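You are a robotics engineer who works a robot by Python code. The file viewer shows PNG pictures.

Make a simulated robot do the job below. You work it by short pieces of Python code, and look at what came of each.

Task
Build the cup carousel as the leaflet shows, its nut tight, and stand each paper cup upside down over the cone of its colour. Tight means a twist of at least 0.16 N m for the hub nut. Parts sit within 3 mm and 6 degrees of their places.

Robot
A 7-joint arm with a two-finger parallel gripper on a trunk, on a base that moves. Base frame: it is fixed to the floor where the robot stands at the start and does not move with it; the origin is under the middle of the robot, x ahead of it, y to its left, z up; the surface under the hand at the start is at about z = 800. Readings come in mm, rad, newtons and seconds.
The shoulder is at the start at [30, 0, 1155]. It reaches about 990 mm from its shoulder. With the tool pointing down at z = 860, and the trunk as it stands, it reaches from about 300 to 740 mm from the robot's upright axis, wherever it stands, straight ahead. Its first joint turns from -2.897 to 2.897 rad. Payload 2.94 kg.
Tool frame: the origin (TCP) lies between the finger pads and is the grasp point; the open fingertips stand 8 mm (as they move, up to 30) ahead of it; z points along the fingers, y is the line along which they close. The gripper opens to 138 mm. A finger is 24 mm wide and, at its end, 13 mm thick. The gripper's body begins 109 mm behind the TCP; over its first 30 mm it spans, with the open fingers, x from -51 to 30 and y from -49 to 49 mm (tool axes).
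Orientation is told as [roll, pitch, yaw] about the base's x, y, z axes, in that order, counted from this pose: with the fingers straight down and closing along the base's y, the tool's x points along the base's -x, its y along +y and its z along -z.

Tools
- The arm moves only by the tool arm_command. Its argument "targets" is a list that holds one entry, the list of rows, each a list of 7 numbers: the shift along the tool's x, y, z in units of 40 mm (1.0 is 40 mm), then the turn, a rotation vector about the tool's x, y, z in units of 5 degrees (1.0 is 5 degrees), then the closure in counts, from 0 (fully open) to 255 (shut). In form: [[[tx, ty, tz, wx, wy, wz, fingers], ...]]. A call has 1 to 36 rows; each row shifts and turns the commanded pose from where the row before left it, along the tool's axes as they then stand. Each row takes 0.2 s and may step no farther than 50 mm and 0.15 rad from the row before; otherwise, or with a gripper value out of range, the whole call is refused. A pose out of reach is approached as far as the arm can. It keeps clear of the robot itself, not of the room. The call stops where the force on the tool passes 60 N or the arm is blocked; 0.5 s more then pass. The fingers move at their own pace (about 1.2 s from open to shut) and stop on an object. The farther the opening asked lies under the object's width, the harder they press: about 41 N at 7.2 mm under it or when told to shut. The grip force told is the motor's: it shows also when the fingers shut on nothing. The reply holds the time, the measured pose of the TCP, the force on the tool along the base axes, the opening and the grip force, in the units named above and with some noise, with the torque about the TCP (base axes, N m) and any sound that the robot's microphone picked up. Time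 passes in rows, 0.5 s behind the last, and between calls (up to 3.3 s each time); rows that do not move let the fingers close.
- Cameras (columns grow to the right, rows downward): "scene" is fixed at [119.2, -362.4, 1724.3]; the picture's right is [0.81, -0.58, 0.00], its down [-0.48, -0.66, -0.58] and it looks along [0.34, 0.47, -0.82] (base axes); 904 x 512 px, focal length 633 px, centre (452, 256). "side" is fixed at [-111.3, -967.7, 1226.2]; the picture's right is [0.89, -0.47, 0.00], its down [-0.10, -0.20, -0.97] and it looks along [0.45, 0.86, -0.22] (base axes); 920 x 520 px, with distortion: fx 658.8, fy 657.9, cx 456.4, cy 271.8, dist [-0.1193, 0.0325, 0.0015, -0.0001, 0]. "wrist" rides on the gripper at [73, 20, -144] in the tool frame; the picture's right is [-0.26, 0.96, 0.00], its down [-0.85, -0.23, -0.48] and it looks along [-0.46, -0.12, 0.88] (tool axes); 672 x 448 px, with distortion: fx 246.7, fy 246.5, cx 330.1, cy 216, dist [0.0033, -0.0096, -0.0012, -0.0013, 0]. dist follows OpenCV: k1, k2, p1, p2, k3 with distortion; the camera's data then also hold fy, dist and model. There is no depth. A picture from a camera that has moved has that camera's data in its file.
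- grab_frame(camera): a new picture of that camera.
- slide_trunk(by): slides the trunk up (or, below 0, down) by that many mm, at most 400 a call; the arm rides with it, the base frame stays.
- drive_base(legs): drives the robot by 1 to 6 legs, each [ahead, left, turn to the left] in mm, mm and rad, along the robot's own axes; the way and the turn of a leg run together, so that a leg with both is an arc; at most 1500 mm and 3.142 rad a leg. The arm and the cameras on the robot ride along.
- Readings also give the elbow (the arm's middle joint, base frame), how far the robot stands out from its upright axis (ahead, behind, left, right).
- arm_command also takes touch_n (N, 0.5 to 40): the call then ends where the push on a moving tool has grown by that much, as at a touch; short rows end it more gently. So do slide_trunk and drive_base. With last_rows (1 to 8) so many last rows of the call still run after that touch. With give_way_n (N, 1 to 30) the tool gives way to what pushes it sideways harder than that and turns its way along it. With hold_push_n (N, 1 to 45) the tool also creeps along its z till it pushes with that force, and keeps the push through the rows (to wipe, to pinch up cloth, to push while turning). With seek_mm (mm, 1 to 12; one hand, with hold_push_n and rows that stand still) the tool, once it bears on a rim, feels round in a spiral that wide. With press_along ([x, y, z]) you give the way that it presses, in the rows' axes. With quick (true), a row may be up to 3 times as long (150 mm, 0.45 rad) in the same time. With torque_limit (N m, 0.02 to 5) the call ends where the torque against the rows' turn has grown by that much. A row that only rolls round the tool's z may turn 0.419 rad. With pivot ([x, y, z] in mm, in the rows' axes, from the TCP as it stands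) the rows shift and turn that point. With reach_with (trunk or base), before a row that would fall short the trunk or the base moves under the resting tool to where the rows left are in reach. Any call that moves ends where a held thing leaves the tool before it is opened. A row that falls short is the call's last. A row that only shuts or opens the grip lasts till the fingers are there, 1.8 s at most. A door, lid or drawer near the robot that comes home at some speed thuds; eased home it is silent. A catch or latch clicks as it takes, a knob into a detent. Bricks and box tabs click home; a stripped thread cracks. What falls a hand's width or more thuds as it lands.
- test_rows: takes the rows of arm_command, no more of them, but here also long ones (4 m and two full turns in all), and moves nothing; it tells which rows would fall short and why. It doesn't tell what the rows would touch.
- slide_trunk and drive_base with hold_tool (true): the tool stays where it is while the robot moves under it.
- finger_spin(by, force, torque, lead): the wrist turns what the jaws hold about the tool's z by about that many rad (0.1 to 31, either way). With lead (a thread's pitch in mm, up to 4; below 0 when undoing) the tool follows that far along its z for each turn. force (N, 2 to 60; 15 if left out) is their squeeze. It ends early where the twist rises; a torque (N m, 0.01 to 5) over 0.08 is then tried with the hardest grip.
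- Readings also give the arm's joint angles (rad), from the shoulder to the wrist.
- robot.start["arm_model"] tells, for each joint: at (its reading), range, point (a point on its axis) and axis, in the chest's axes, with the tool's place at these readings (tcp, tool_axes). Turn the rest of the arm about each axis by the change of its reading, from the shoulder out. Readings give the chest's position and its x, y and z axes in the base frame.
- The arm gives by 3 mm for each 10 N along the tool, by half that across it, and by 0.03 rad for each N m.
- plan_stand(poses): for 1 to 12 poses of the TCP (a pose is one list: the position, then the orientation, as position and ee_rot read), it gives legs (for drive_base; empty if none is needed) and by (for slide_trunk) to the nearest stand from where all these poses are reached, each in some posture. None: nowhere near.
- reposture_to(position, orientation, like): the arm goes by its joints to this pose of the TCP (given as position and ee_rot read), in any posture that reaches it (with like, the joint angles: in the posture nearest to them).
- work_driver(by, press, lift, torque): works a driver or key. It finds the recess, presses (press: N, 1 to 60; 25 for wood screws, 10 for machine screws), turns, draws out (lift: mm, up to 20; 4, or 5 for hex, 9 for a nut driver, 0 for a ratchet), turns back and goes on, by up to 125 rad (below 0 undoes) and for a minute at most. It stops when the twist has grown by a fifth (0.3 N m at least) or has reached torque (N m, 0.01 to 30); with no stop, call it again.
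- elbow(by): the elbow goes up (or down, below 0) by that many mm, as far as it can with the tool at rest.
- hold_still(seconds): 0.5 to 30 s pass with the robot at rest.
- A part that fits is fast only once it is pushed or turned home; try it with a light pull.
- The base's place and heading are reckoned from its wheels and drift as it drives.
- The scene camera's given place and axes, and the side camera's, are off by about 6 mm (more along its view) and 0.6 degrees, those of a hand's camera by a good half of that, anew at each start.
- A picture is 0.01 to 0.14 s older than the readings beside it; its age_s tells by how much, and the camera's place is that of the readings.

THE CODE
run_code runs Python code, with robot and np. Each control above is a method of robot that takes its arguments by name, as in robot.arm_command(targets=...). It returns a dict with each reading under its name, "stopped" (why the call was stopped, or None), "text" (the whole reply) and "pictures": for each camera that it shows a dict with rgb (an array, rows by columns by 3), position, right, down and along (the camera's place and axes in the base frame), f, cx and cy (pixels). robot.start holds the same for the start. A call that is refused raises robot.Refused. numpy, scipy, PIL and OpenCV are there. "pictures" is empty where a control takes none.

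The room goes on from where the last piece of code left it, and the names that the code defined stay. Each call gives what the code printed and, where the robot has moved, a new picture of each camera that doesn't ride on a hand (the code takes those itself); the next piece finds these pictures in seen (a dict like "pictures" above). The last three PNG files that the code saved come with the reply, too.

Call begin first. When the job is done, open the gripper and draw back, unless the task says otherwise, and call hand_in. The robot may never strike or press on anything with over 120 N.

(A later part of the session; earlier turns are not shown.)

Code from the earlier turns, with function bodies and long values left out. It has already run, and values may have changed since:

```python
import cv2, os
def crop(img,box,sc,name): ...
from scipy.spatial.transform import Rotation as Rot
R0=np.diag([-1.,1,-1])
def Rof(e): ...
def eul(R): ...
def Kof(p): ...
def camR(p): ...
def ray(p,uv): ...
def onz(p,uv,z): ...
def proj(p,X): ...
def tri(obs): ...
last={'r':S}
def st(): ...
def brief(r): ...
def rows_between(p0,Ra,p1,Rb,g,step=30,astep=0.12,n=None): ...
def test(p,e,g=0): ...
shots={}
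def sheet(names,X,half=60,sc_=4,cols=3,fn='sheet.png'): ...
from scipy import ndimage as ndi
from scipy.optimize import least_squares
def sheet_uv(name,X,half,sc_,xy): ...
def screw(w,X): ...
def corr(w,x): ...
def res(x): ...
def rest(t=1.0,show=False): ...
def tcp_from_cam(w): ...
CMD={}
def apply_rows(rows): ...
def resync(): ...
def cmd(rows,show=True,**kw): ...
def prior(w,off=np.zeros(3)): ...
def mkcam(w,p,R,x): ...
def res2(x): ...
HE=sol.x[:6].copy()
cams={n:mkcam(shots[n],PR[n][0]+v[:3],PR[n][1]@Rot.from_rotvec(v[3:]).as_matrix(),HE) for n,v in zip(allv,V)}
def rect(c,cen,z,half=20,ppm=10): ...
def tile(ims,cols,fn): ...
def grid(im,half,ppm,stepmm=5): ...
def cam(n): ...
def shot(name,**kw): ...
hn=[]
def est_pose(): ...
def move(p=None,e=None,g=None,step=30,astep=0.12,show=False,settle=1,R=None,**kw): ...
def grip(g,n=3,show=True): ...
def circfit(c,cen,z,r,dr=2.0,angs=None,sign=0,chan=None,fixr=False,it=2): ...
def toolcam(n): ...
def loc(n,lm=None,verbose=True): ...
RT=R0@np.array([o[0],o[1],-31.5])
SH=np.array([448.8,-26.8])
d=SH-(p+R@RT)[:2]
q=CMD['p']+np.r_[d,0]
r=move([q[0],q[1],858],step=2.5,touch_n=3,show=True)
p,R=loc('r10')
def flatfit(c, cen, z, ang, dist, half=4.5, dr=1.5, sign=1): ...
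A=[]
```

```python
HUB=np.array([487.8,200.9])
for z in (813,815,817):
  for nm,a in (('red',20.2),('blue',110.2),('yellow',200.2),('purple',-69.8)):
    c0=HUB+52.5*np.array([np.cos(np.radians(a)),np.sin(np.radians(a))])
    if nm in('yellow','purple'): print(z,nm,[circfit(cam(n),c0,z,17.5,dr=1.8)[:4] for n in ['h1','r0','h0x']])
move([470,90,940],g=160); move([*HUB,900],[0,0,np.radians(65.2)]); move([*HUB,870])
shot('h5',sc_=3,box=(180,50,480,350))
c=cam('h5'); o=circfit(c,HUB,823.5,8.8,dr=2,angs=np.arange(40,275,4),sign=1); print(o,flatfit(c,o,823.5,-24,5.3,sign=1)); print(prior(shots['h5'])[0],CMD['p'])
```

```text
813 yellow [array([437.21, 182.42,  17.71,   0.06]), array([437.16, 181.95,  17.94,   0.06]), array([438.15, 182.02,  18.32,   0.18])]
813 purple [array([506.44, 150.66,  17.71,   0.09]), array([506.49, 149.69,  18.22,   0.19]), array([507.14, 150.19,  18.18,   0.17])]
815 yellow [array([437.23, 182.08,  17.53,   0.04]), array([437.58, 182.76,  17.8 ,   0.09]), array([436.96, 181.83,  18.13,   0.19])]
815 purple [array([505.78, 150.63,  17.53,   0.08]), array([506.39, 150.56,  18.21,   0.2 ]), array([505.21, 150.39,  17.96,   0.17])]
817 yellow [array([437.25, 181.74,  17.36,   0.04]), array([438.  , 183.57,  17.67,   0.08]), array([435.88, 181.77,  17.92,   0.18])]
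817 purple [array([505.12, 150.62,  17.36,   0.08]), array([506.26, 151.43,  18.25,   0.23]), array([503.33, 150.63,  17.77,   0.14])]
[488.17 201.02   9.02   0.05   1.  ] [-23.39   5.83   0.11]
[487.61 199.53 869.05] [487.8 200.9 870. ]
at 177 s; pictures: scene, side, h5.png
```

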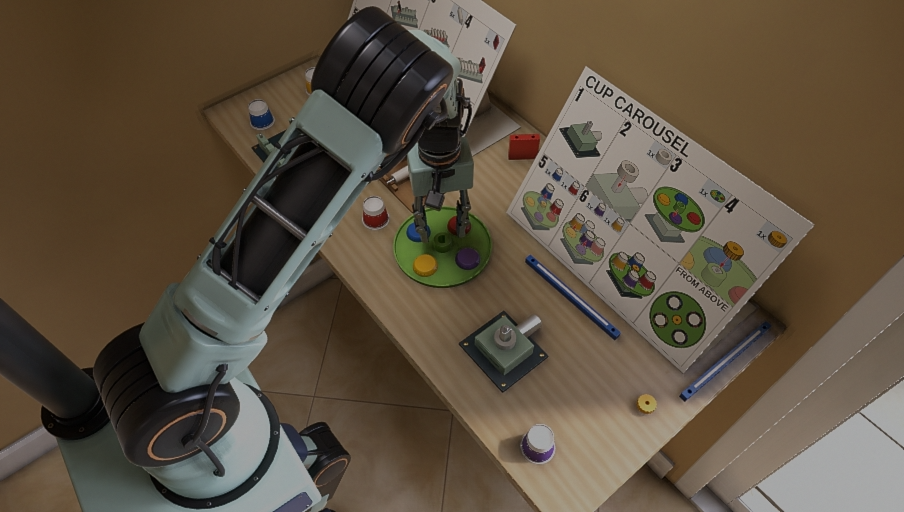

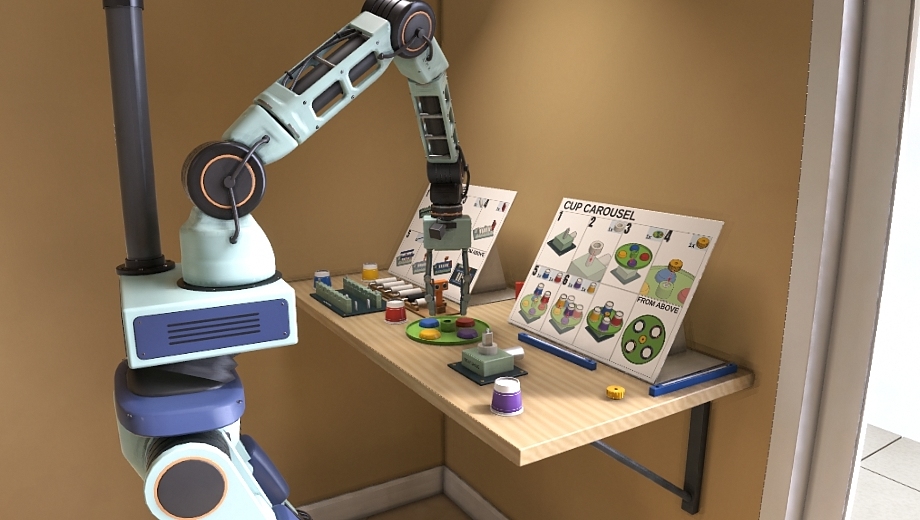

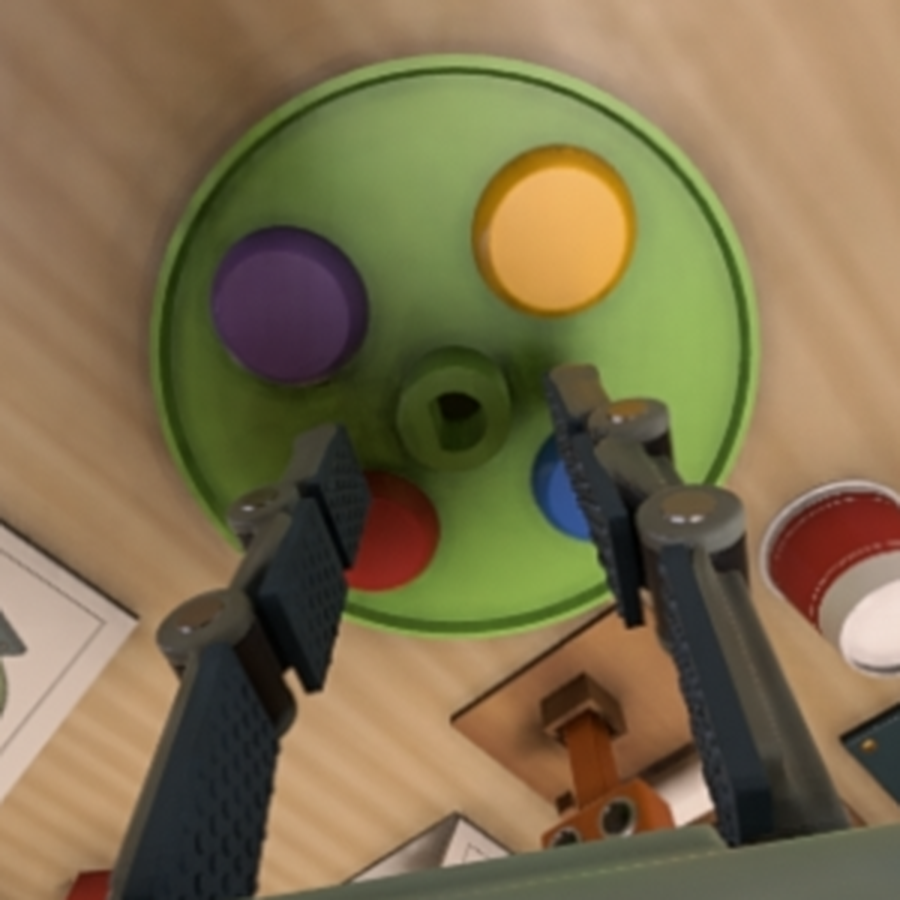

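```python
def centre_on(n,zt,r,target=(0,0),**kw):
    p,R=prior(shots[n]); o=circfit(toolcam(n),target,zt-p[2],r,**kw)
    d=R@R0@np.array([o[0]-target[0],o[1]-target[1],0]); print('in tool',o,'shift',d); return d
move(CMD['p']+[0.4,1.4,0]); move([*CMD['p'][:2],839],step=6,touch_n=3,show=True)
shot('h6',sc_=3,box=(180,50,480,350),wait=0.6)
d=centre_on('h6',823.5,9,target=(0,0.3),angs=np.arange(-30,210,4),sign=1,dr=2.5)
move(CMD['p']+[d[0],d[1],0])
grip(185); grip(215,n=4)
shot('h7',sc_=3,box=(180,50,480,350),wait=0.6)
move(CMD['p']+[0,0,25],step=5,show=True)
shot('h8',sc_=3,box=(180,50,480,350),wait=1); print(last['r']['text'])
```

```text
t 179.5 pos [487.8, 200.2, 836.0] rot [-0.004, 0.004, 1.135] F [0.5, -0.5, 0.5] T [0.0, 0.01, 0.02] open 51.2 ff 0.0 stop None
in tool [-0.64  0.92  9.13  0.09  1.  ] shift [-0.83 -0.32 -0.  ]
t 181.8 pos [487.6, 200.6, 836.8] rot [-0.004, 0.004, 1.135] F [-0.4, 0.2, 1.0] T [-0.04, -0.01, 0.0] open 38.2 ff 0.5 stop None
t 183.2 pos [487.7, 200.7, 836.8] rot [-0.004, 0.004, 1.135] F [0.1, 0.1, 0.9] T [-0.06, 0.04, -0.01] open 32.2 ff 36.7 stop None
t 185.2 pos [488.1, 200.7, 862.4] rot [-0.003, 0.005, 1.134] F [0.6, -1.1, -1.3] T [-0.01, 0.04, 0.01] open 32.2 ff 37.3 stop None
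t: 186.2
position: [489.3, 200.7, 862.6]
ee_rot: [-0.003, 0.005, 1.135]
wrist_force: [-0.5, 0.4, -0.9]
mean force: [-0.1, 0.16, -0.8]
ft_torque: [0.03, 0.01, -0.04]
opening: 32.2
finger_force: 36.3
joint angles: [-0.005, 0.819, 0.546, 1.777, -0.618, 0.724, -0.244]
elbow: [311.9, 18.8, 1379.6]
trunk travel left (down, up): [-374.0, 79.0]
robot x, y, heading: [-1.2, -1.0, 0.004]
stands out: [544.0, 283.0, 283.0, 283.0]
chest position: [0.7, 0.3, 1155.2]
chest axes: [[1.0, 0.0, -0.0001], [0.0, 1.0, 0.0], [0.0001, 0.0, 1.0]]
at 186 s; pictures: scene, side, h6.png, h7.png, h8.png
```

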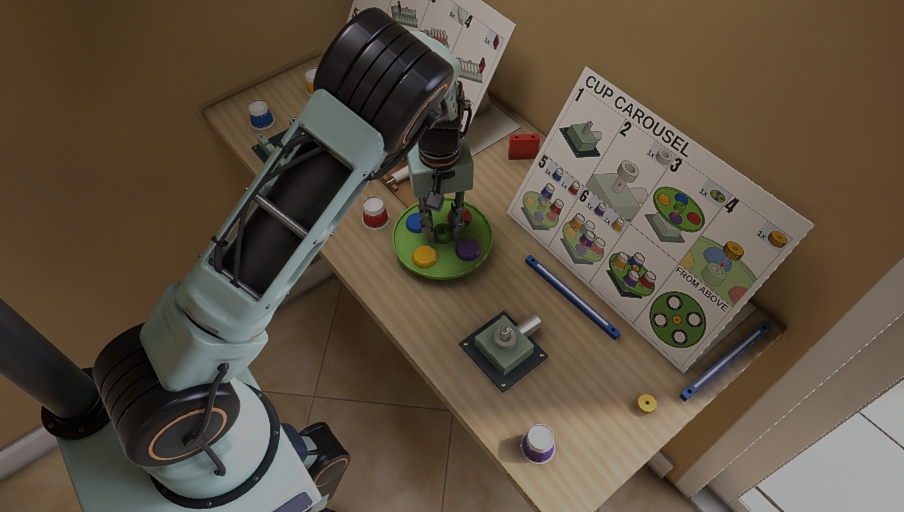

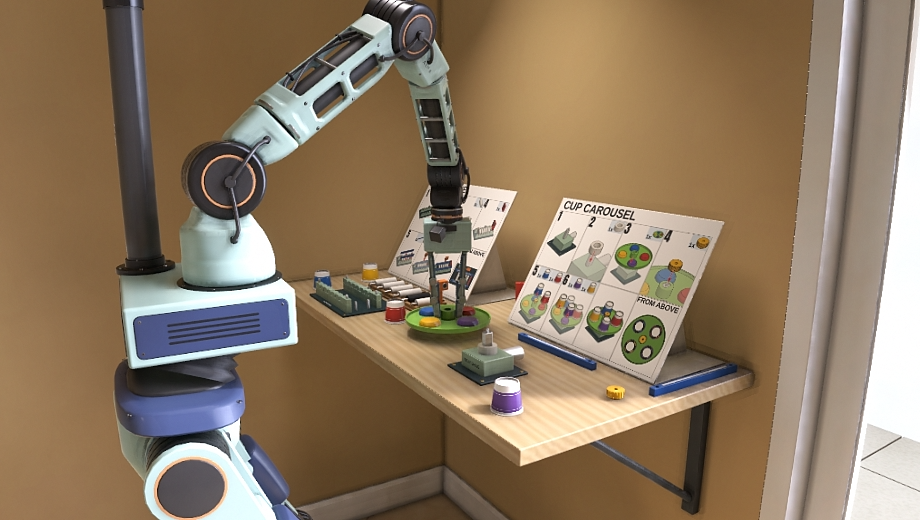

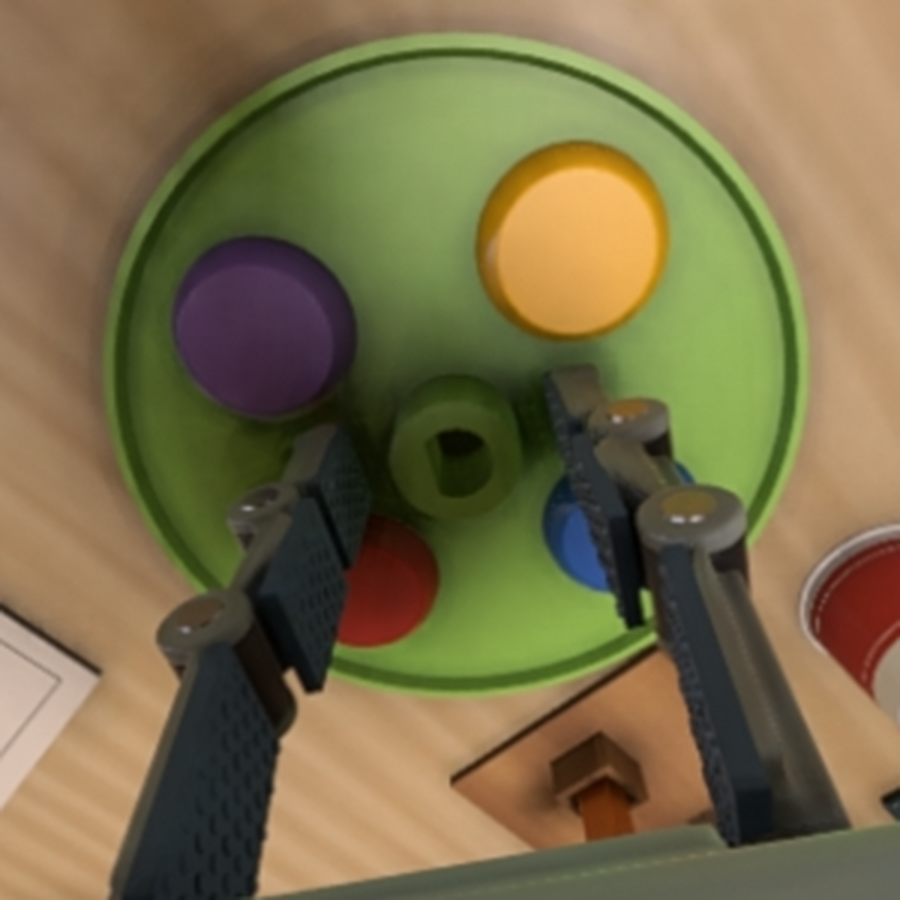

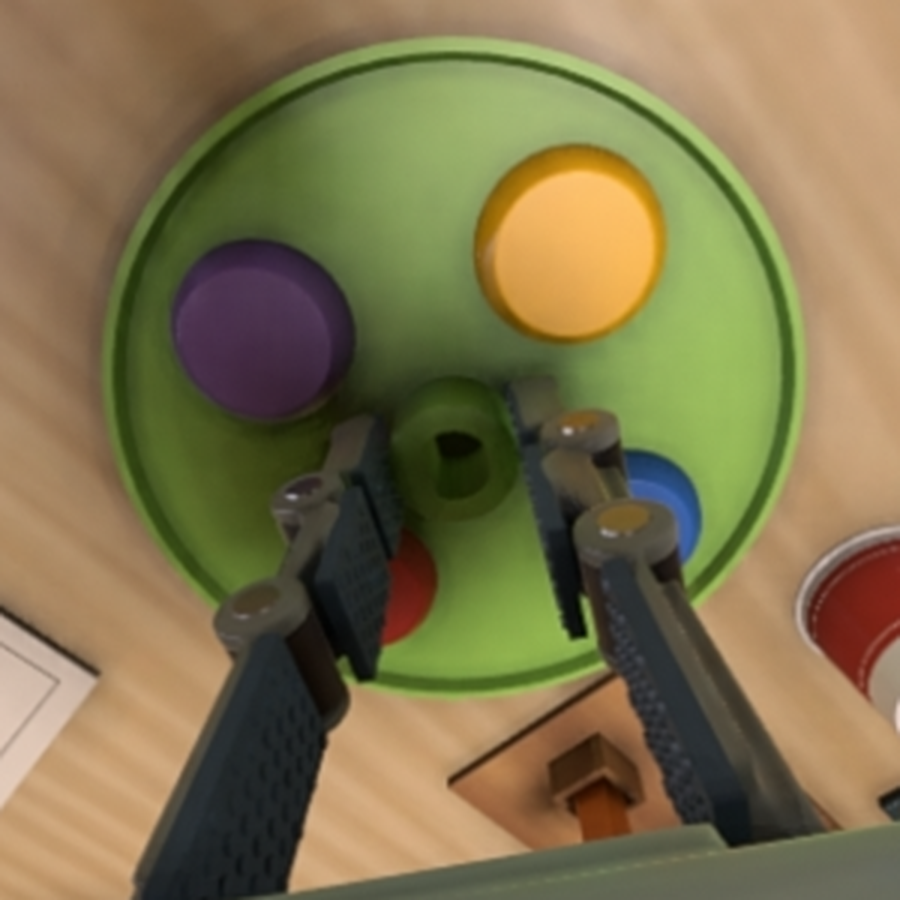

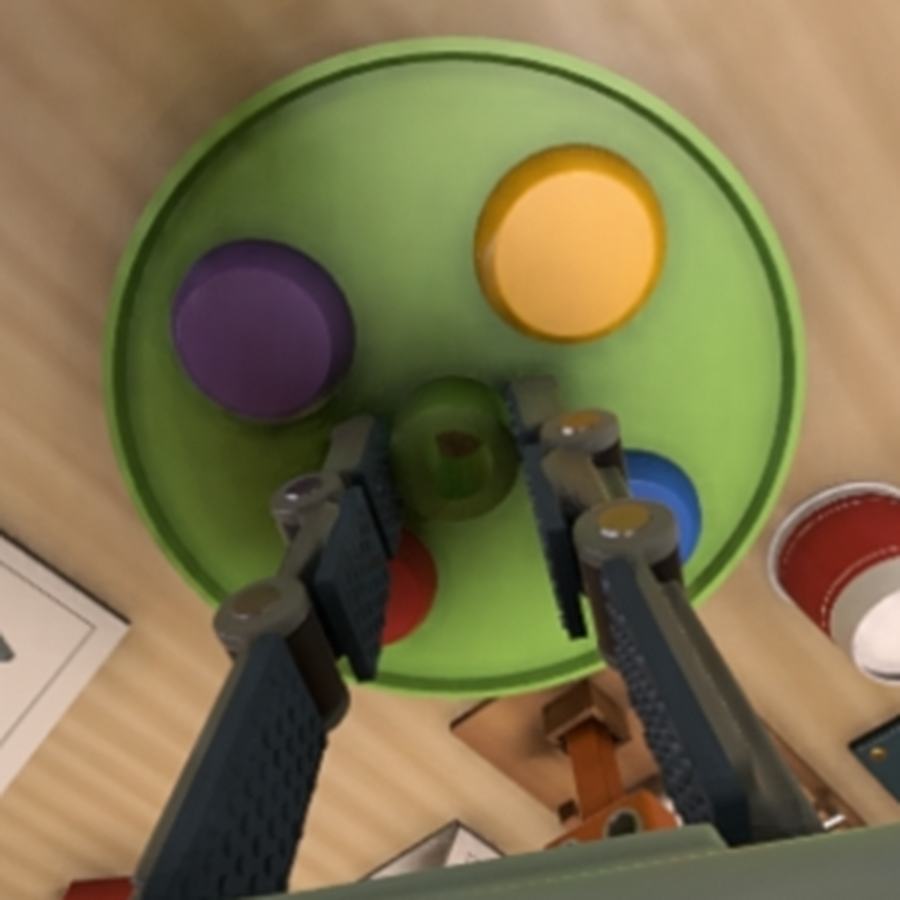

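```python
move([488,195,945],step=15)
move([449.5,-25.8,945],[0,0,np.radians(3.1)],step=20,astep=0.1)
move([449.5,-25.8,922],step=8,touch_n=3,show=True)
shot('h9',sc_=2,wait=1,n=5)
for n in ['h7','h8','h9']:
    c=toolcam(n); o=circfit(c,[0,0.3],-13.5,9.1,angs=np.arange(-30,210,4),sign=1); f=flatfit(c,o,-13.5,-90,5.6)
    cs=[circfit(c,54*np.array([np.cos(np.radians(a)),np.sin(np.radians(a))]),-22.5,17.7,dr=1.8) for a in (135,225)]
    v=cs[0][:2]-cs[1][:2]
    print(n,o,f,cs,np.degrees(np.arctan2(v[1],v[0])), circfit(c,[0,0],-30,86,dr=2,angs=np.arange(70,290,3)))
print(prior(shots['h9'])[0],eul(prior(shots['h9'])[1]))
```

```text
t 192.2 pos [449.7, -26.4, 922.1] rot [-0.006, 0.003, 0.053] F [0.3, 0.3, -0.7] T [-0.02, 0.04, -0.01] open 32.2 ff 37.3 stop None
h7 [-0.37  0.33  9.09  0.1   1.  ] [-73.     6.25   0.85] [array([-38.73,  37.99,  17.58,   0.01,   1.  ]), array([-37.95, -37.74,  17.93,   0.24,   1.  ])] 90.58469228736064 [ 0.44  0.46 86.54  0.    1.  ]
h8 [-0.45  0.04  9.14  0.21  1.  ] [-70.31   6.8    0.66] [array([-38.73,  37.99,  17.58,   0.  ,   1.  ]), array([-38.03, -37.66,  17.87,   0.27,   1.  ])] 90.53015187812872 [ 0.44  0.47 86.53  0.01  1.  ]
h9 [-0.54  0.4   9.12  0.08  1.  ] [-88.28   5.72   0.07] [array([-38.53,  37.89,  17.46,   0.08,   1.  ]), array([-38.63, -37.93,  18.16,   0.2 ,   1.  ])] 89.92418711205671 [ 0.34  0.5  86.47  0.05  1.  ]
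[449.5  -25.82 922.42] [-0.01  0.    0.05]
at 193 s; pictures: scene, side, h9.png
```

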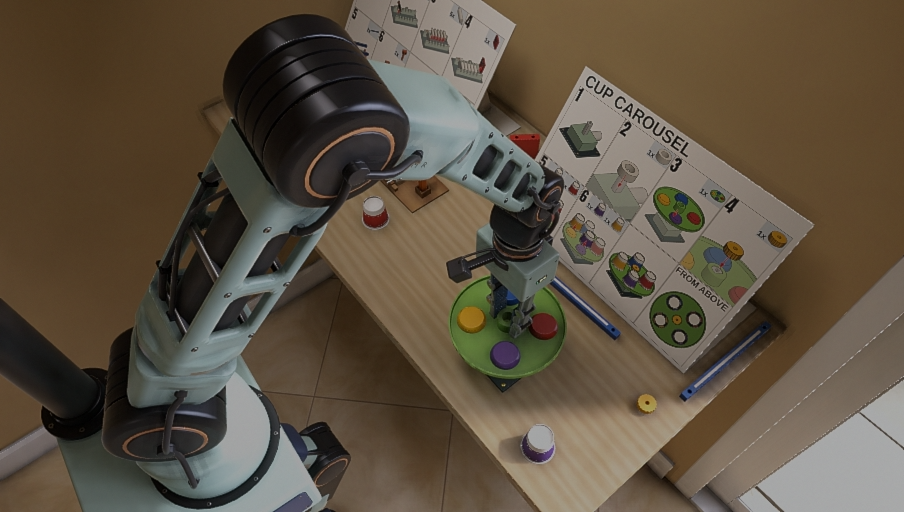

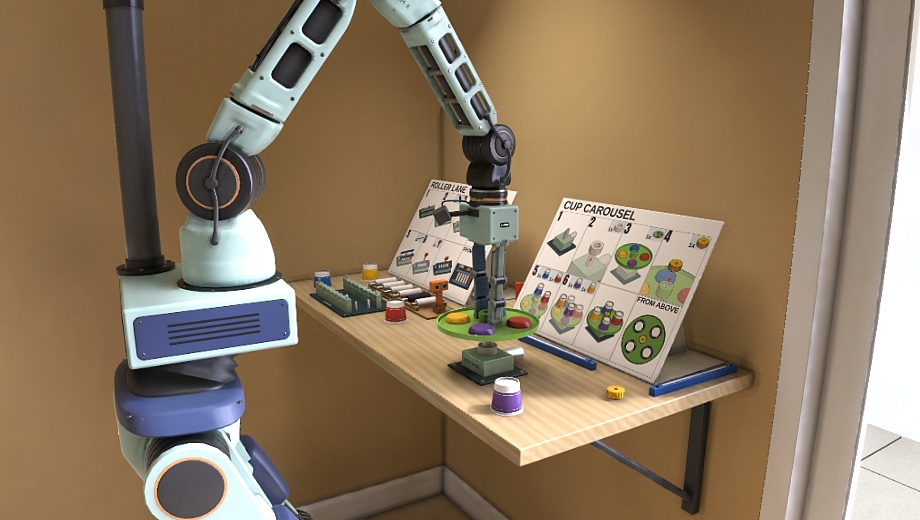

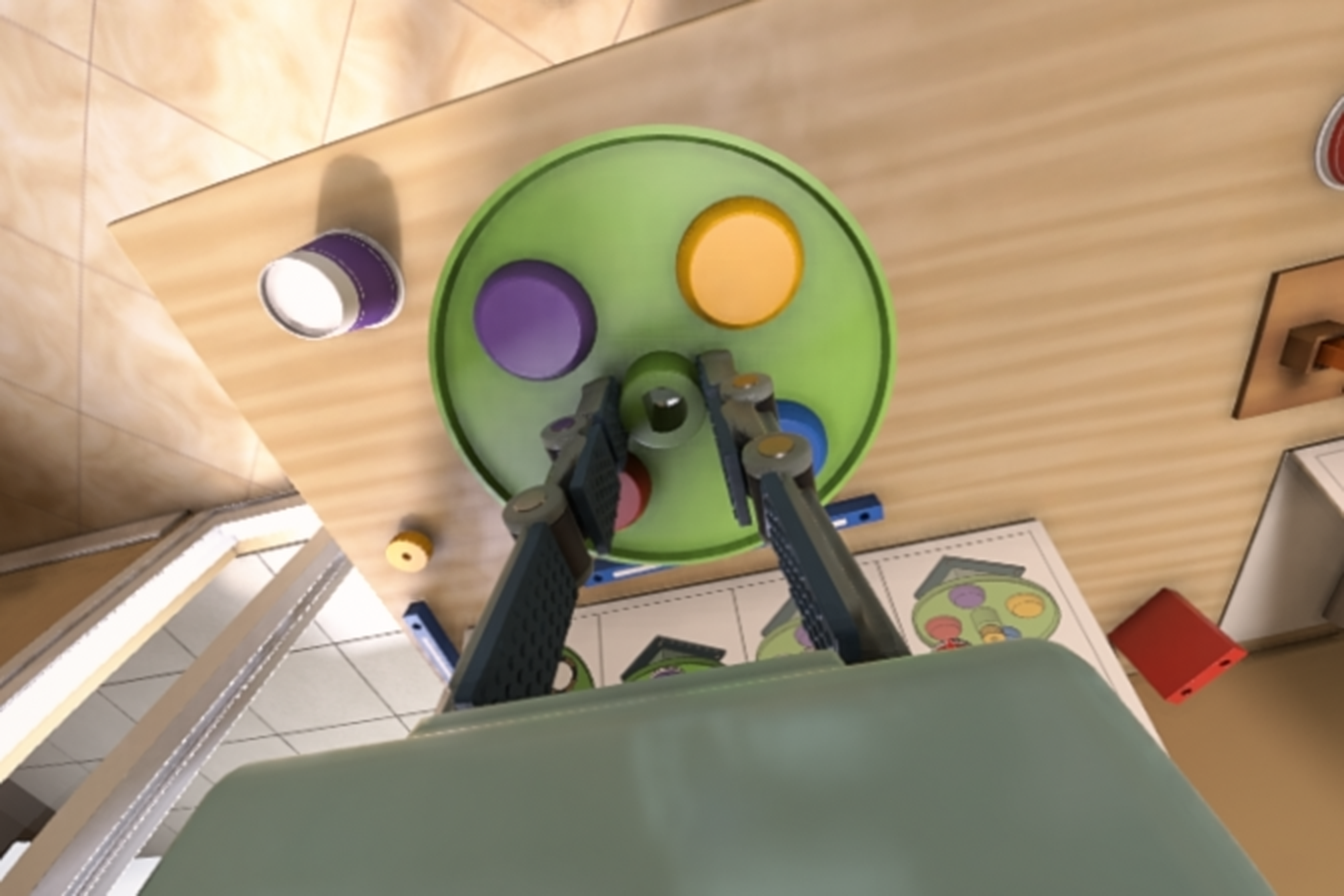

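```python
def loc_ref(n,ref,pts,half=9,verbose=True):
    # pts: list of world points (approx.), patches matched on their own z plane
    w=shots[n]; p,R=prior(w); c0=mkcam(w,p,R,HE); ob=[]
    for X in pts:
        X=np.array(X,float)
        a=rect(cams[ref],X,X[2],half,4); b=rect(c0,X,X[2],half+4,4)
        m=cv2.matchTemplate(b,a,cv2.TM_CCOEFF_NORMED); _,sc_,_,(j,i)=cv2.minMaxLoc(m)
        if not(0<i<m.shape[0]-1 and 0<j<m.shape[1]-1) or sc_<0.85: 
            if verbose: print('skip',X,sc_)
            continue
        di=0.5*(m[i-1,j]-m[i+1,j])/(m[i-1,j]-2*m[i,j]+m[i+1,j]); dj=0.5*(m[i,j-1]-m[i,j+1])/(m[i,j-1]-2*m[i,j]+m[i,j+1])
        d=np.array([-(i+di-16)/4,-(j+dj-16)/4,0]); ob.append((X,proj(c0,X+d)[0]))
        if verbose: print(X,d,round(sc_,3))
    def f(v):
        c=mkcam(w,p+v[:3],R@Rot.from_rotvec(v[3:]).as_matrix(),HE)
        return np.r_[np.ravel([(proj(c,X)[0]-uv)/0.15 for X,uv in ob]),v/np.r_[.6,.6,.6,.001,.001,.001]]
    s=least_squares(f,np.zeros(6),x_scale=[1,1,1,.003,.003,.003],loss='soft_l1',f_scale=2); v=s.x
    p=p+v[:3];R=R@Rot.from_rotvec(v[3:]).as_matrix(); cams[n]=mkcam(w,p,R,HE)
    print('loc',n,len(ob),'tcp',p,'e',eul(R)*1000,'res',np.abs(s.fun[:-6]).max()*.15)
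    return p,R
c=cam('h9')
LM=[onz(c,(203,278.5),812),onz(c,(432.5,256),810),onz(c,(518,260),801),onz(c,(54,112),800),onz(c,(617,208),802),onz(c,(208,303),810),onz(c,(636,137),802)]
p,R=loc_ref('h9','r7',LM)
DT=R0@np.array([-0.4,0.4,-37.5]); print('hole bottom',p+R@DT)
```

```text
[ 570.26 -230.66  812.  ] [ 0.61 -0.49  0.  ] 0.991
[595.19  79.5  810.  ] [0.75 0.86 0.  ] 0.995
[633.44 197.   801.  ] [1.03 1.62 0.  ] 0.99
[ 340.4  -293.14  800.  ] [-0.07 -0.91  0.  ] 0.916
[574.18 305.11 802.  ] [0.5  2.16 0.  ] 0.997
[ 617.92 -246.53  810.  ] [ 0.95 -0.74  0.  ] 0.998
skip [486.57 298.21 802.  ] 0.45647236704826355
loc h9 6 tcp [449.8  -26.   921.22] e [-7.71  3.25 51.68] res 0.1028538712147622
hole bottom [449.27 -25.92 883.72]
at 193 s; pictures: none, as the robot has not moved
```

```python
q=CMD['p']+[-0.4,-0.8,0]
move([q[0],q[1],912],step=4,touch_n=3)
shot('h10',save=False); p,R=loc_ref('h10','r8',LM[:6],verbose=False); print('hole bottom',p+R@DT)
d=SH-(p+R@DT)[:2]; q=CMD['p']+np.r_[d,0]; move(q)
r=move([q[0],q[1],880],step=2,touch_n=3,show=True)
shot('h11',sc_=4,box=(230,100,430,300)); p,R=loc_ref('h11','r9',LM[:6],verbose=False); print('hole bottom',p+R@DT); print(last['r']['text'])
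```

```text
loc h10 5 tcp [449.83 -27.57 911.37] e [-5.66  3.97 51.53] res 0.08884083309794734
hole bottom [449.27 -27.41 873.87]
t 199.2 pos [449.1, -26.7, 884.6] rot [-0.006, 0.003, 0.053] F [-0.6, 0.5, 0.2] T [0.0, 0.04, 0.0] open 32.2 ff 37.0 stop stopped in row 15: the force on the tool changed by as much as was asked; the commanded pose now lies on the row's line, as far along as the tool got
resynced [448.63 -25.99 885.08] [0.   0.   0.05]
loc h11 6 tcp [448.68 -26.73 885.01] e [-6.29  0.69 50.93] res 0.2561543250925524
hole bottom [448.25 -26.59 847.51]
t: 200.2
position: [449.1, -26.7, 884.6]
ee_rot: [-0.006, 0.001, 0.053]
wrist_force: [-0.4, -0.5, -0.5]
mean force: [-0.29, 0.1, 0.08]
ft_torque: [0.02, 0.03, -0.01]
opening: 32.2
finger_force: 36.9
joint angles: [0.356, 0.574, 0.349, 2.073, -0.374, 0.555, 0.211]
elbow: [241.3, -66.6, 1437.8]
trunk travel left (down, up): [-374.0, 80.0]
robot x, y, heading: [-1.2, -1.0, 0.004]
stands out: [501.0, 283.0, 283.0, 283.0]
chest position: [0.3, -0.2, 1154.0]
chest axes: [[1.0, 0.0, 0.0], [0.0, 1.0, 0.0], [0.0, 0.0, 1.0]]
at 200 s; pictures: scene, side, h11.png
```

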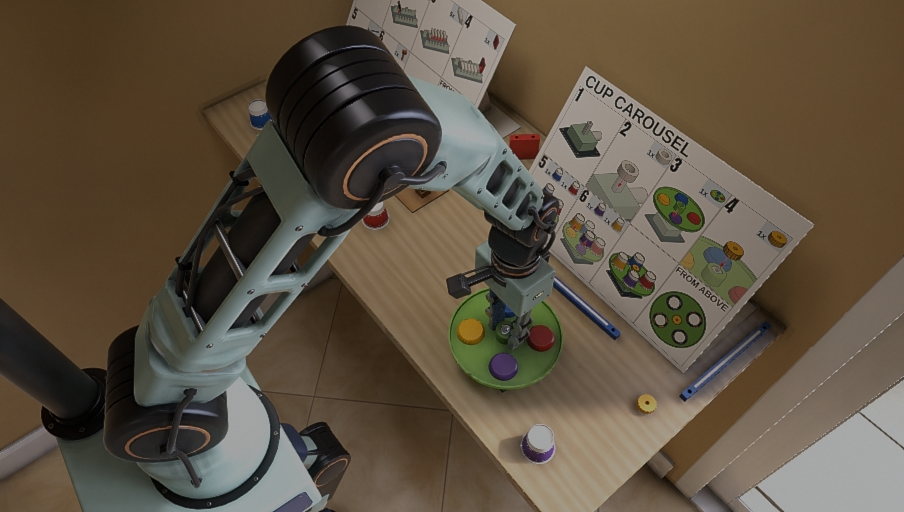

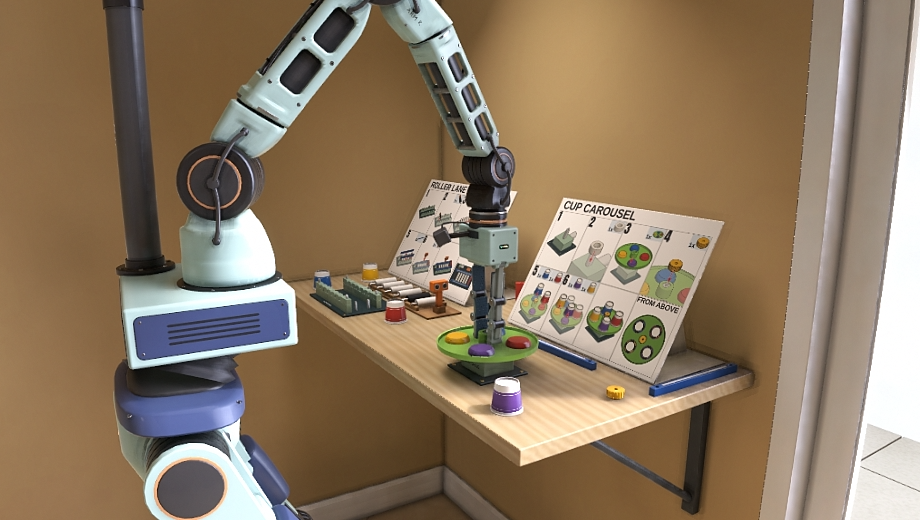

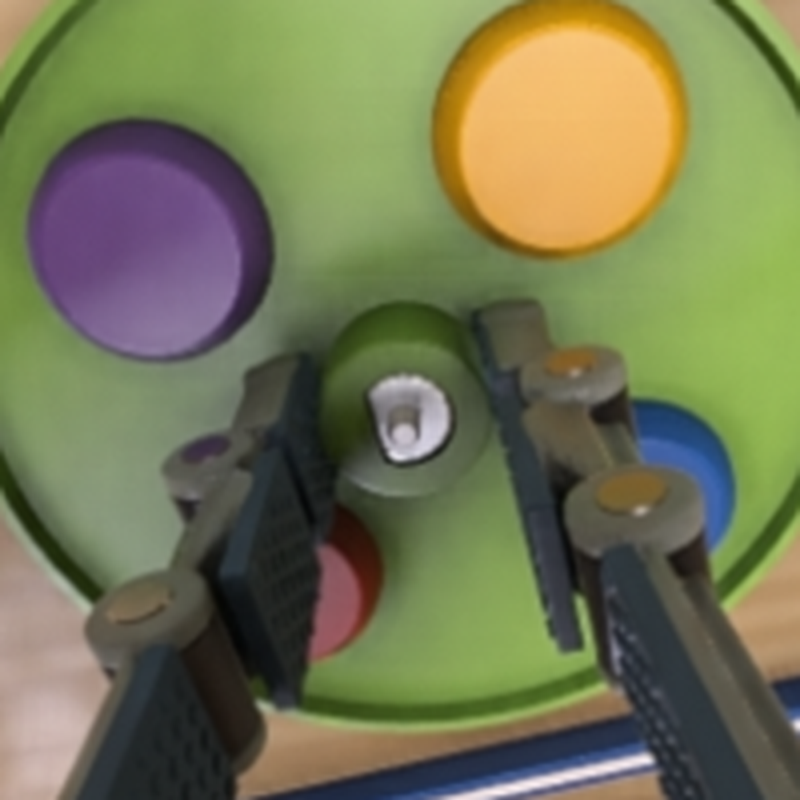

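```python
grip(165); move([q[0],q[1],935],step=12)
move([449,-26,935],[0,0,0],g=120)
shot('k0',sc_=2); loc_ref('k0','r11',LM[:6],verbose=False)
move([540,-190,935]); move([570,-230,880]); shot('n0',sc_=2)
move([570,-230,880],[0,0,-0.9]); shot('n1',save=False)
move([590,-250,865],[0,0,0]); shot('n2',save=False)
tile([grid(rect(cam(n),[570,-230],z,25,6),25,6) for z in (808,811,814) for n in ['n0','n1','n2','h9']],4,'t2.png')
```

```text
t 201.1 pos [449.1, -26.7, 884.6] rot [-0.006, 0.001, 0.053] F [-0.1, -0.6, 0.0] T [-0.02, -0.01, 0.03] open 48.7 ff 0.1 stop None
loc k0 4 tcp [449.52 -26.27 934.79] e [ 1.99  1.88 -1.69] res 0.714209115538381
at 214 s; pictures: scene, side, k0.png, n0.png, t2.png
```

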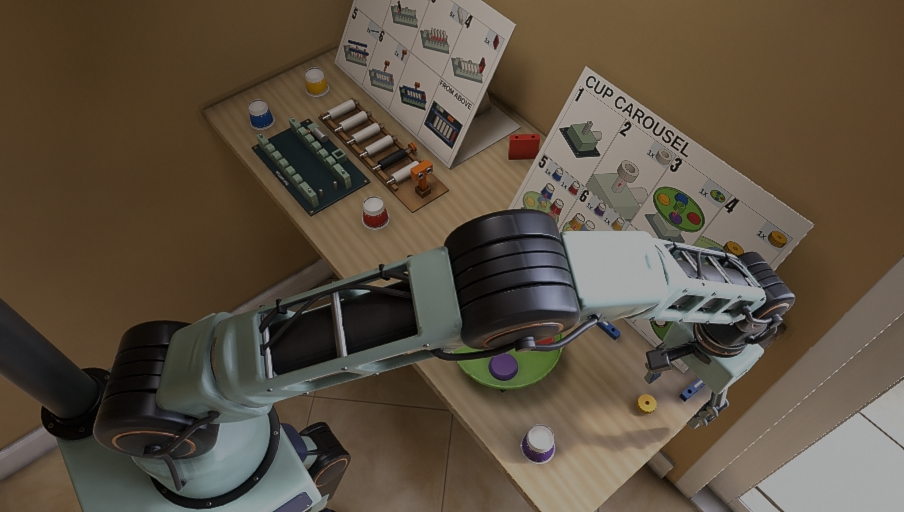

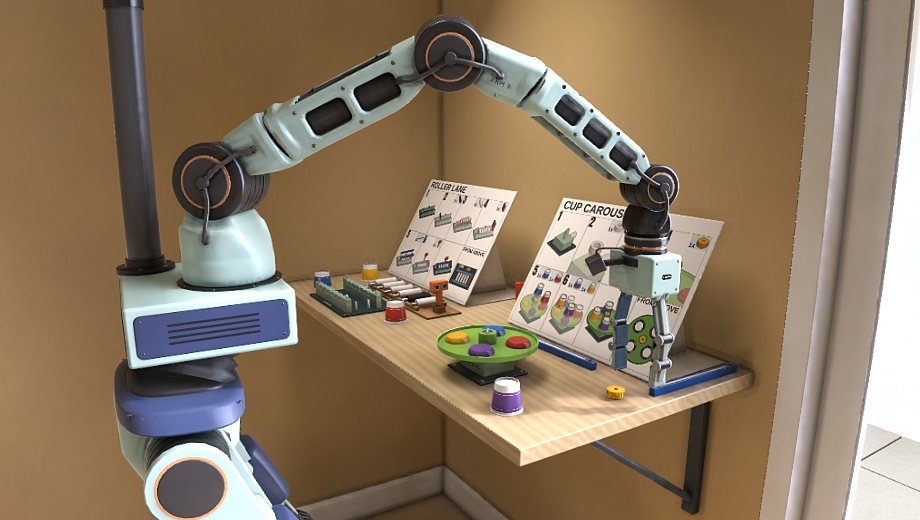

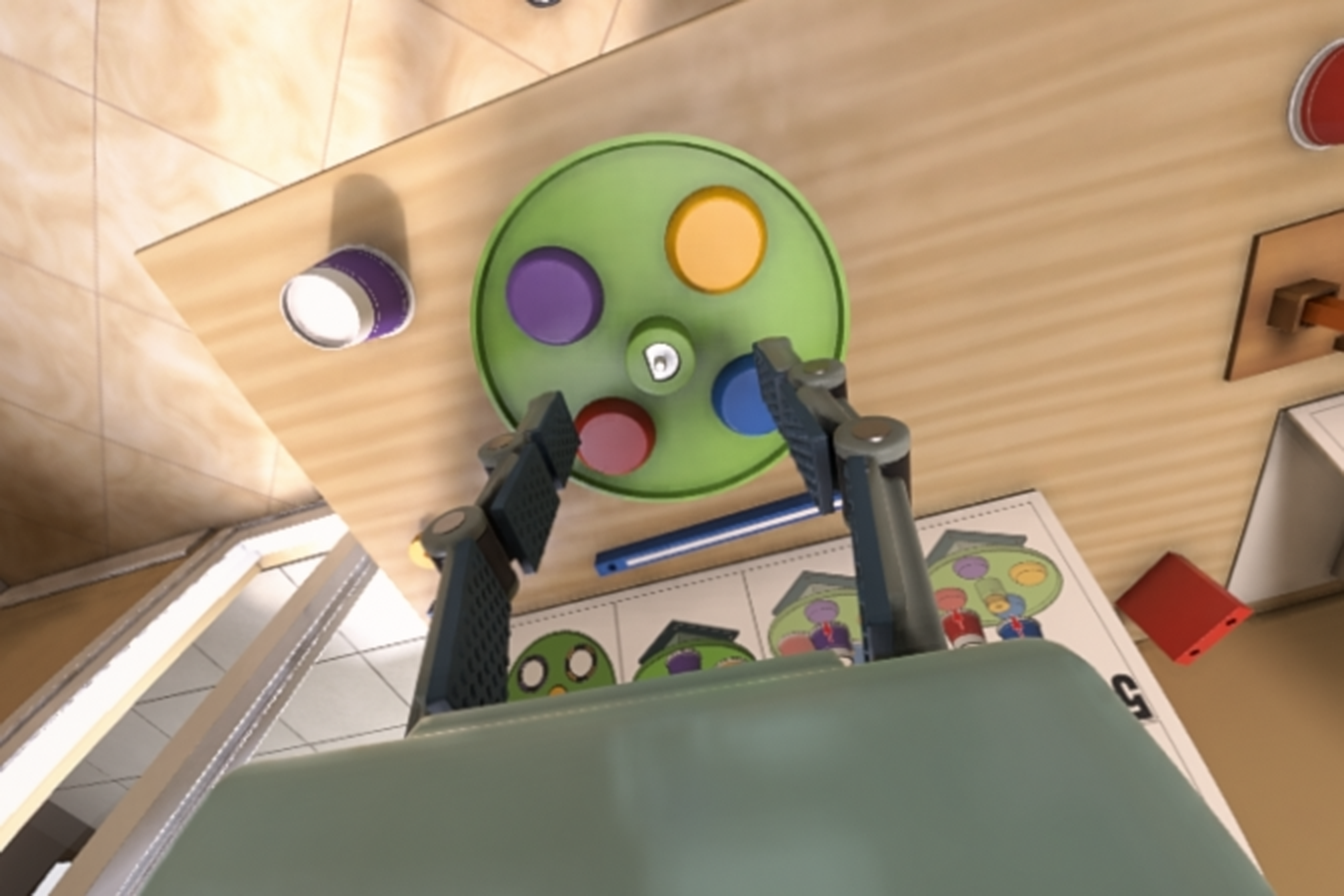

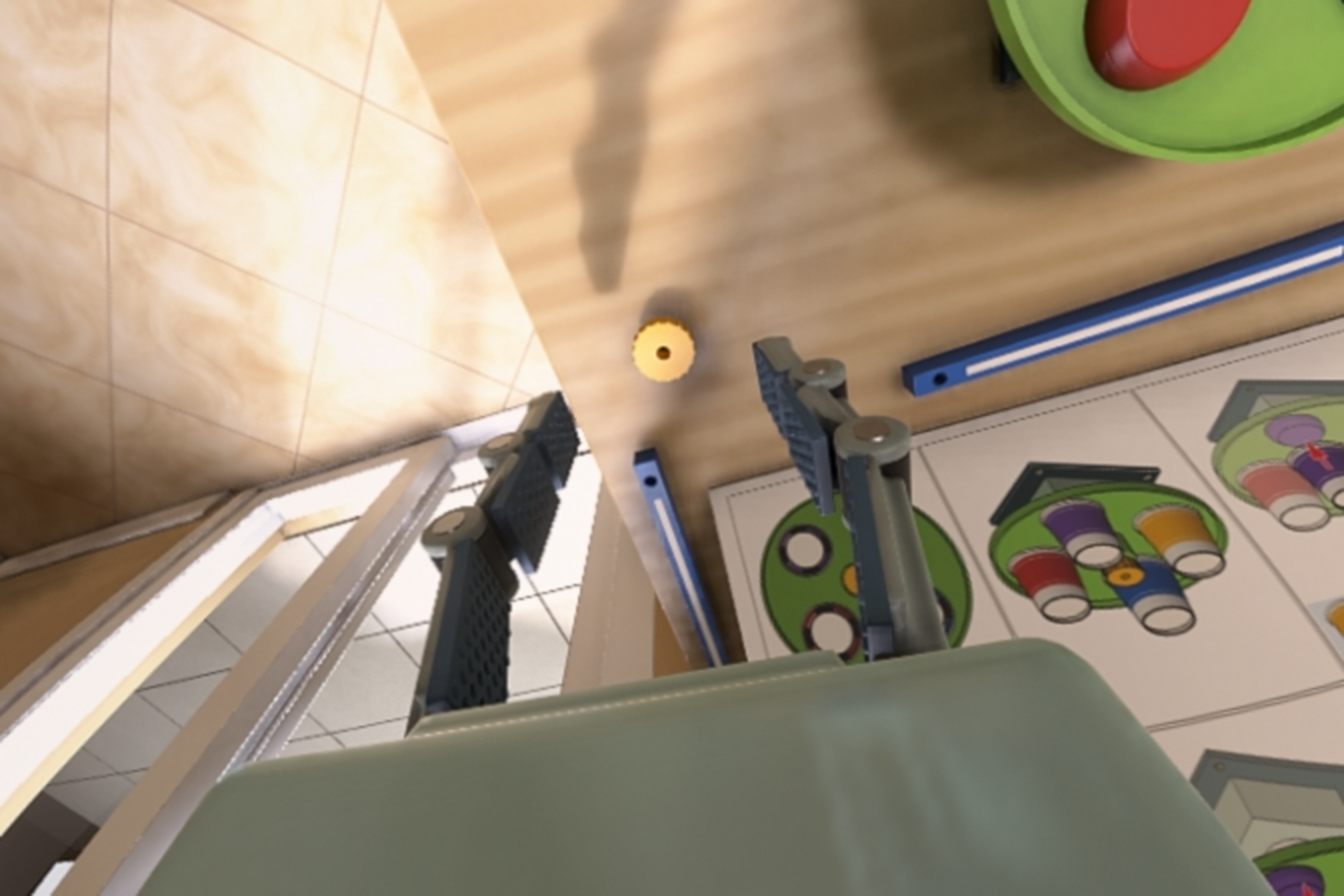

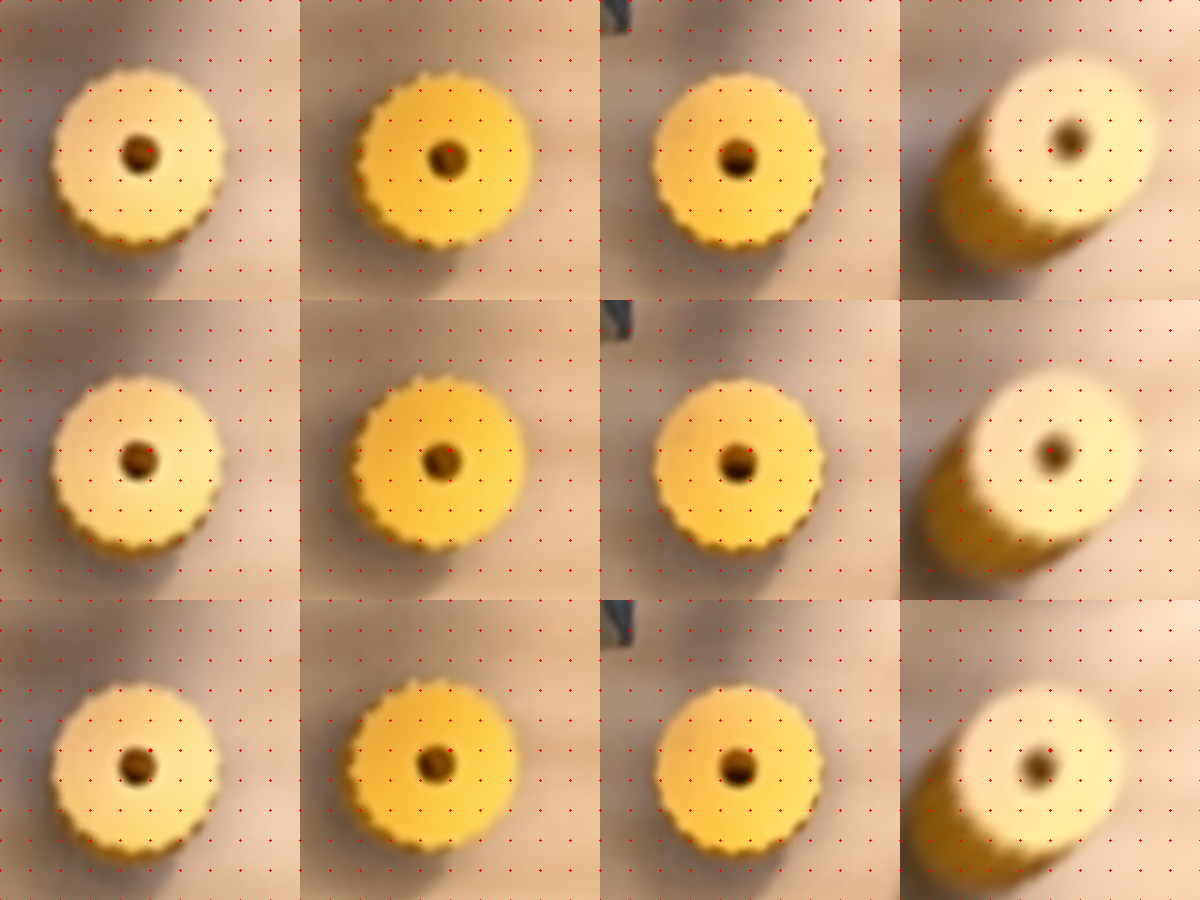

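```python
move([567.5,-227,870],g=165); move([567.5,-227,834],step=6,touch_n=3,show=True)
shot('n3',sc_=4,box=(230,100,430,300),wait=0.8)
d=centre_on('n3',813.6,3.1,target=(0,0.35),sign=1,dr=2)
move(CMD['p']+[d[0],d[1],0])
shot('n3',sc_=4,box=(230,100,430,300),wait=0.8)
d=centre_on('n3',813.6,3.1,target=(0,0.35),sign=1,dr=2); print(prior(shots['n3'])[0],eul(prior(shots['n3'])[1])*1000)
```

```text
t 217.1 pos [567.4, -228.1, 836.3] rot [-0.003, 0.004, 0.002] F [1.0, 0.6, -0.3] T [-0.02, -0.01, 0.02] open 49.4 ff 0.6 stop None
in tool [-0.22 -0.79  3.15  0.02  1.  ] shift [-0.22 -1.14  0.  ]
in tool [-0.    0.18  3.09  0.02  1.  ] shift [-0.   -0.17  0.  ]
[ 567.37 -227.91  834.91] [-2.25  4.31  3.4 ]
at 219 s; pictures: scene, side, n3.png
```

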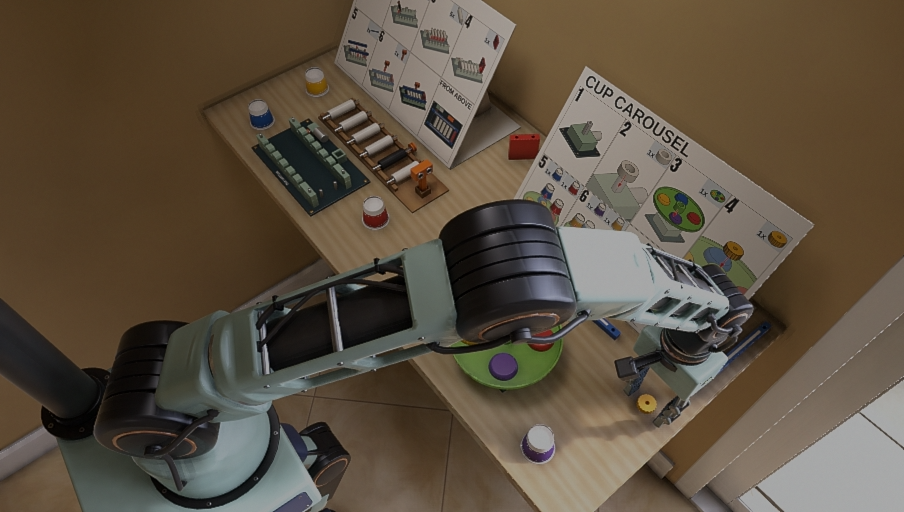

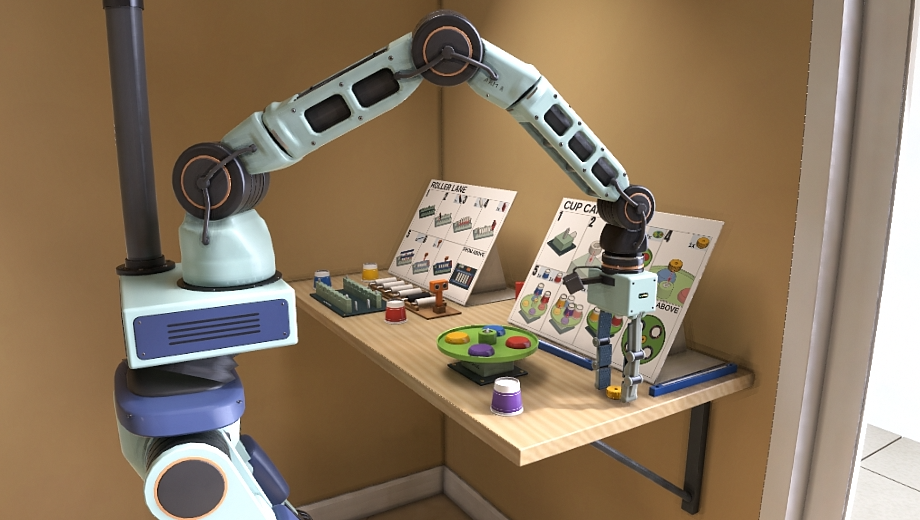

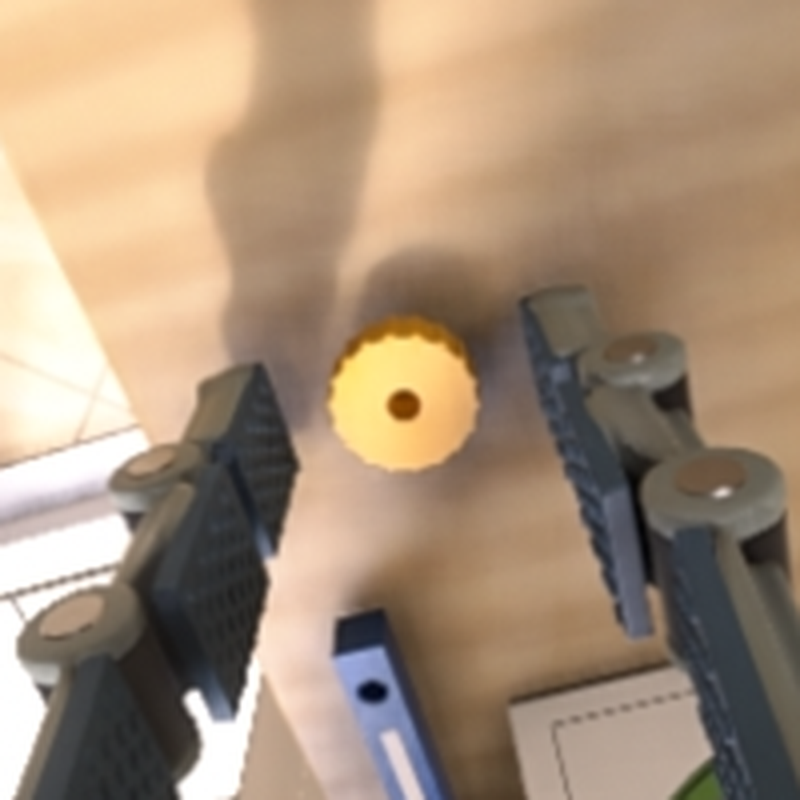

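```python
move(CMD['p']+[0,0,-2],step=2,touch_n=3); rest(0.5); zg=est_pose()[0][2]; print(zg)
grip(192); grip(213,n=4)
shot('n4',sc_=4,box=(230,100,430,300),wait=0.6,save=False)
move(CMD['p']+[0,0,20],step=6); move([560,-215,945],show=True)
move([449,-26,945]); move([449,-26,918],step=8,touch_n=3)
shot('n5',sc_=4,box=(230,100,430,300),n=5)
for n in ('n4','n5'): print(circfit(toolcam(n),[0,0.3],-19.3,3.1,sign=1),circfit(toolcam(n),[0,0.3],-19.3,14,angs=list(range(-40,40,3))))
p,R=loc_ref('n5','r7',LM[1:6],verbose=True)
o=circfit(toolcam('n5'),[0,0.3],-19.3,3.1,sign=1); NT=R0@np.array([o[0],o[1],-33.3]); print('nut bottom',p+R@NT)
```

```text
832.5733253989306
t 221.3 pos [566.7, -228.7, 831.8] rot [-0.001, 0.004, 0.004] F [-0.1, 0.0, -0.5] T [0.0, 0.02, -0.04] open 33.9 ff 0.0 stop None
t 222.7 pos [566.7, -228.7, 831.7] rot [-0.001, 0.004, 0.004] F [-0.6, -0.1, 0.4] T [-0.01, 0.0, 0.0] open 27.2 ff 19.4 stop None
t 225.9 pos [559.1, -215.1, 944.8] rot [-0.001, 0.004, 0.004] F [0.6, -0.1, -0.7] T [0.03, 0.02, 0.01] open 27.2 ff 19.3 stop None
[0.42 0.24 3.16 0.01 1.  ] [ 0.81  0.39 13.37  0.11  1.  ]
[0.38 0.24 3.17 0.01 1.  ] [-0.4   0.22 14.43  0.12  1.  ]
[595.19  79.5  810.  ] [0.25 0.06 0.  ] 0.997
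[633.44 197.   801.  ] [0.57 0.39 0.  ] 0.99
[ 340.4  -293.14  800.  ] [ 0.17 -0.    0.  ] 0.991
[574.18 305.11 802.  ] [0.41 0.93 0.  ] 0.998
[ 617.92 -246.53  810.  ] [-0.1  -0.06  0.  ] 0.998
loc n5 5 tcp [448.2  -25.24 917.87] e [-3.05  4.13  2.93] res 0.09693318501365411
nut bottom [448.44 -25.1  884.57]
at 231 s; pictures: scene, side, n5.png
```

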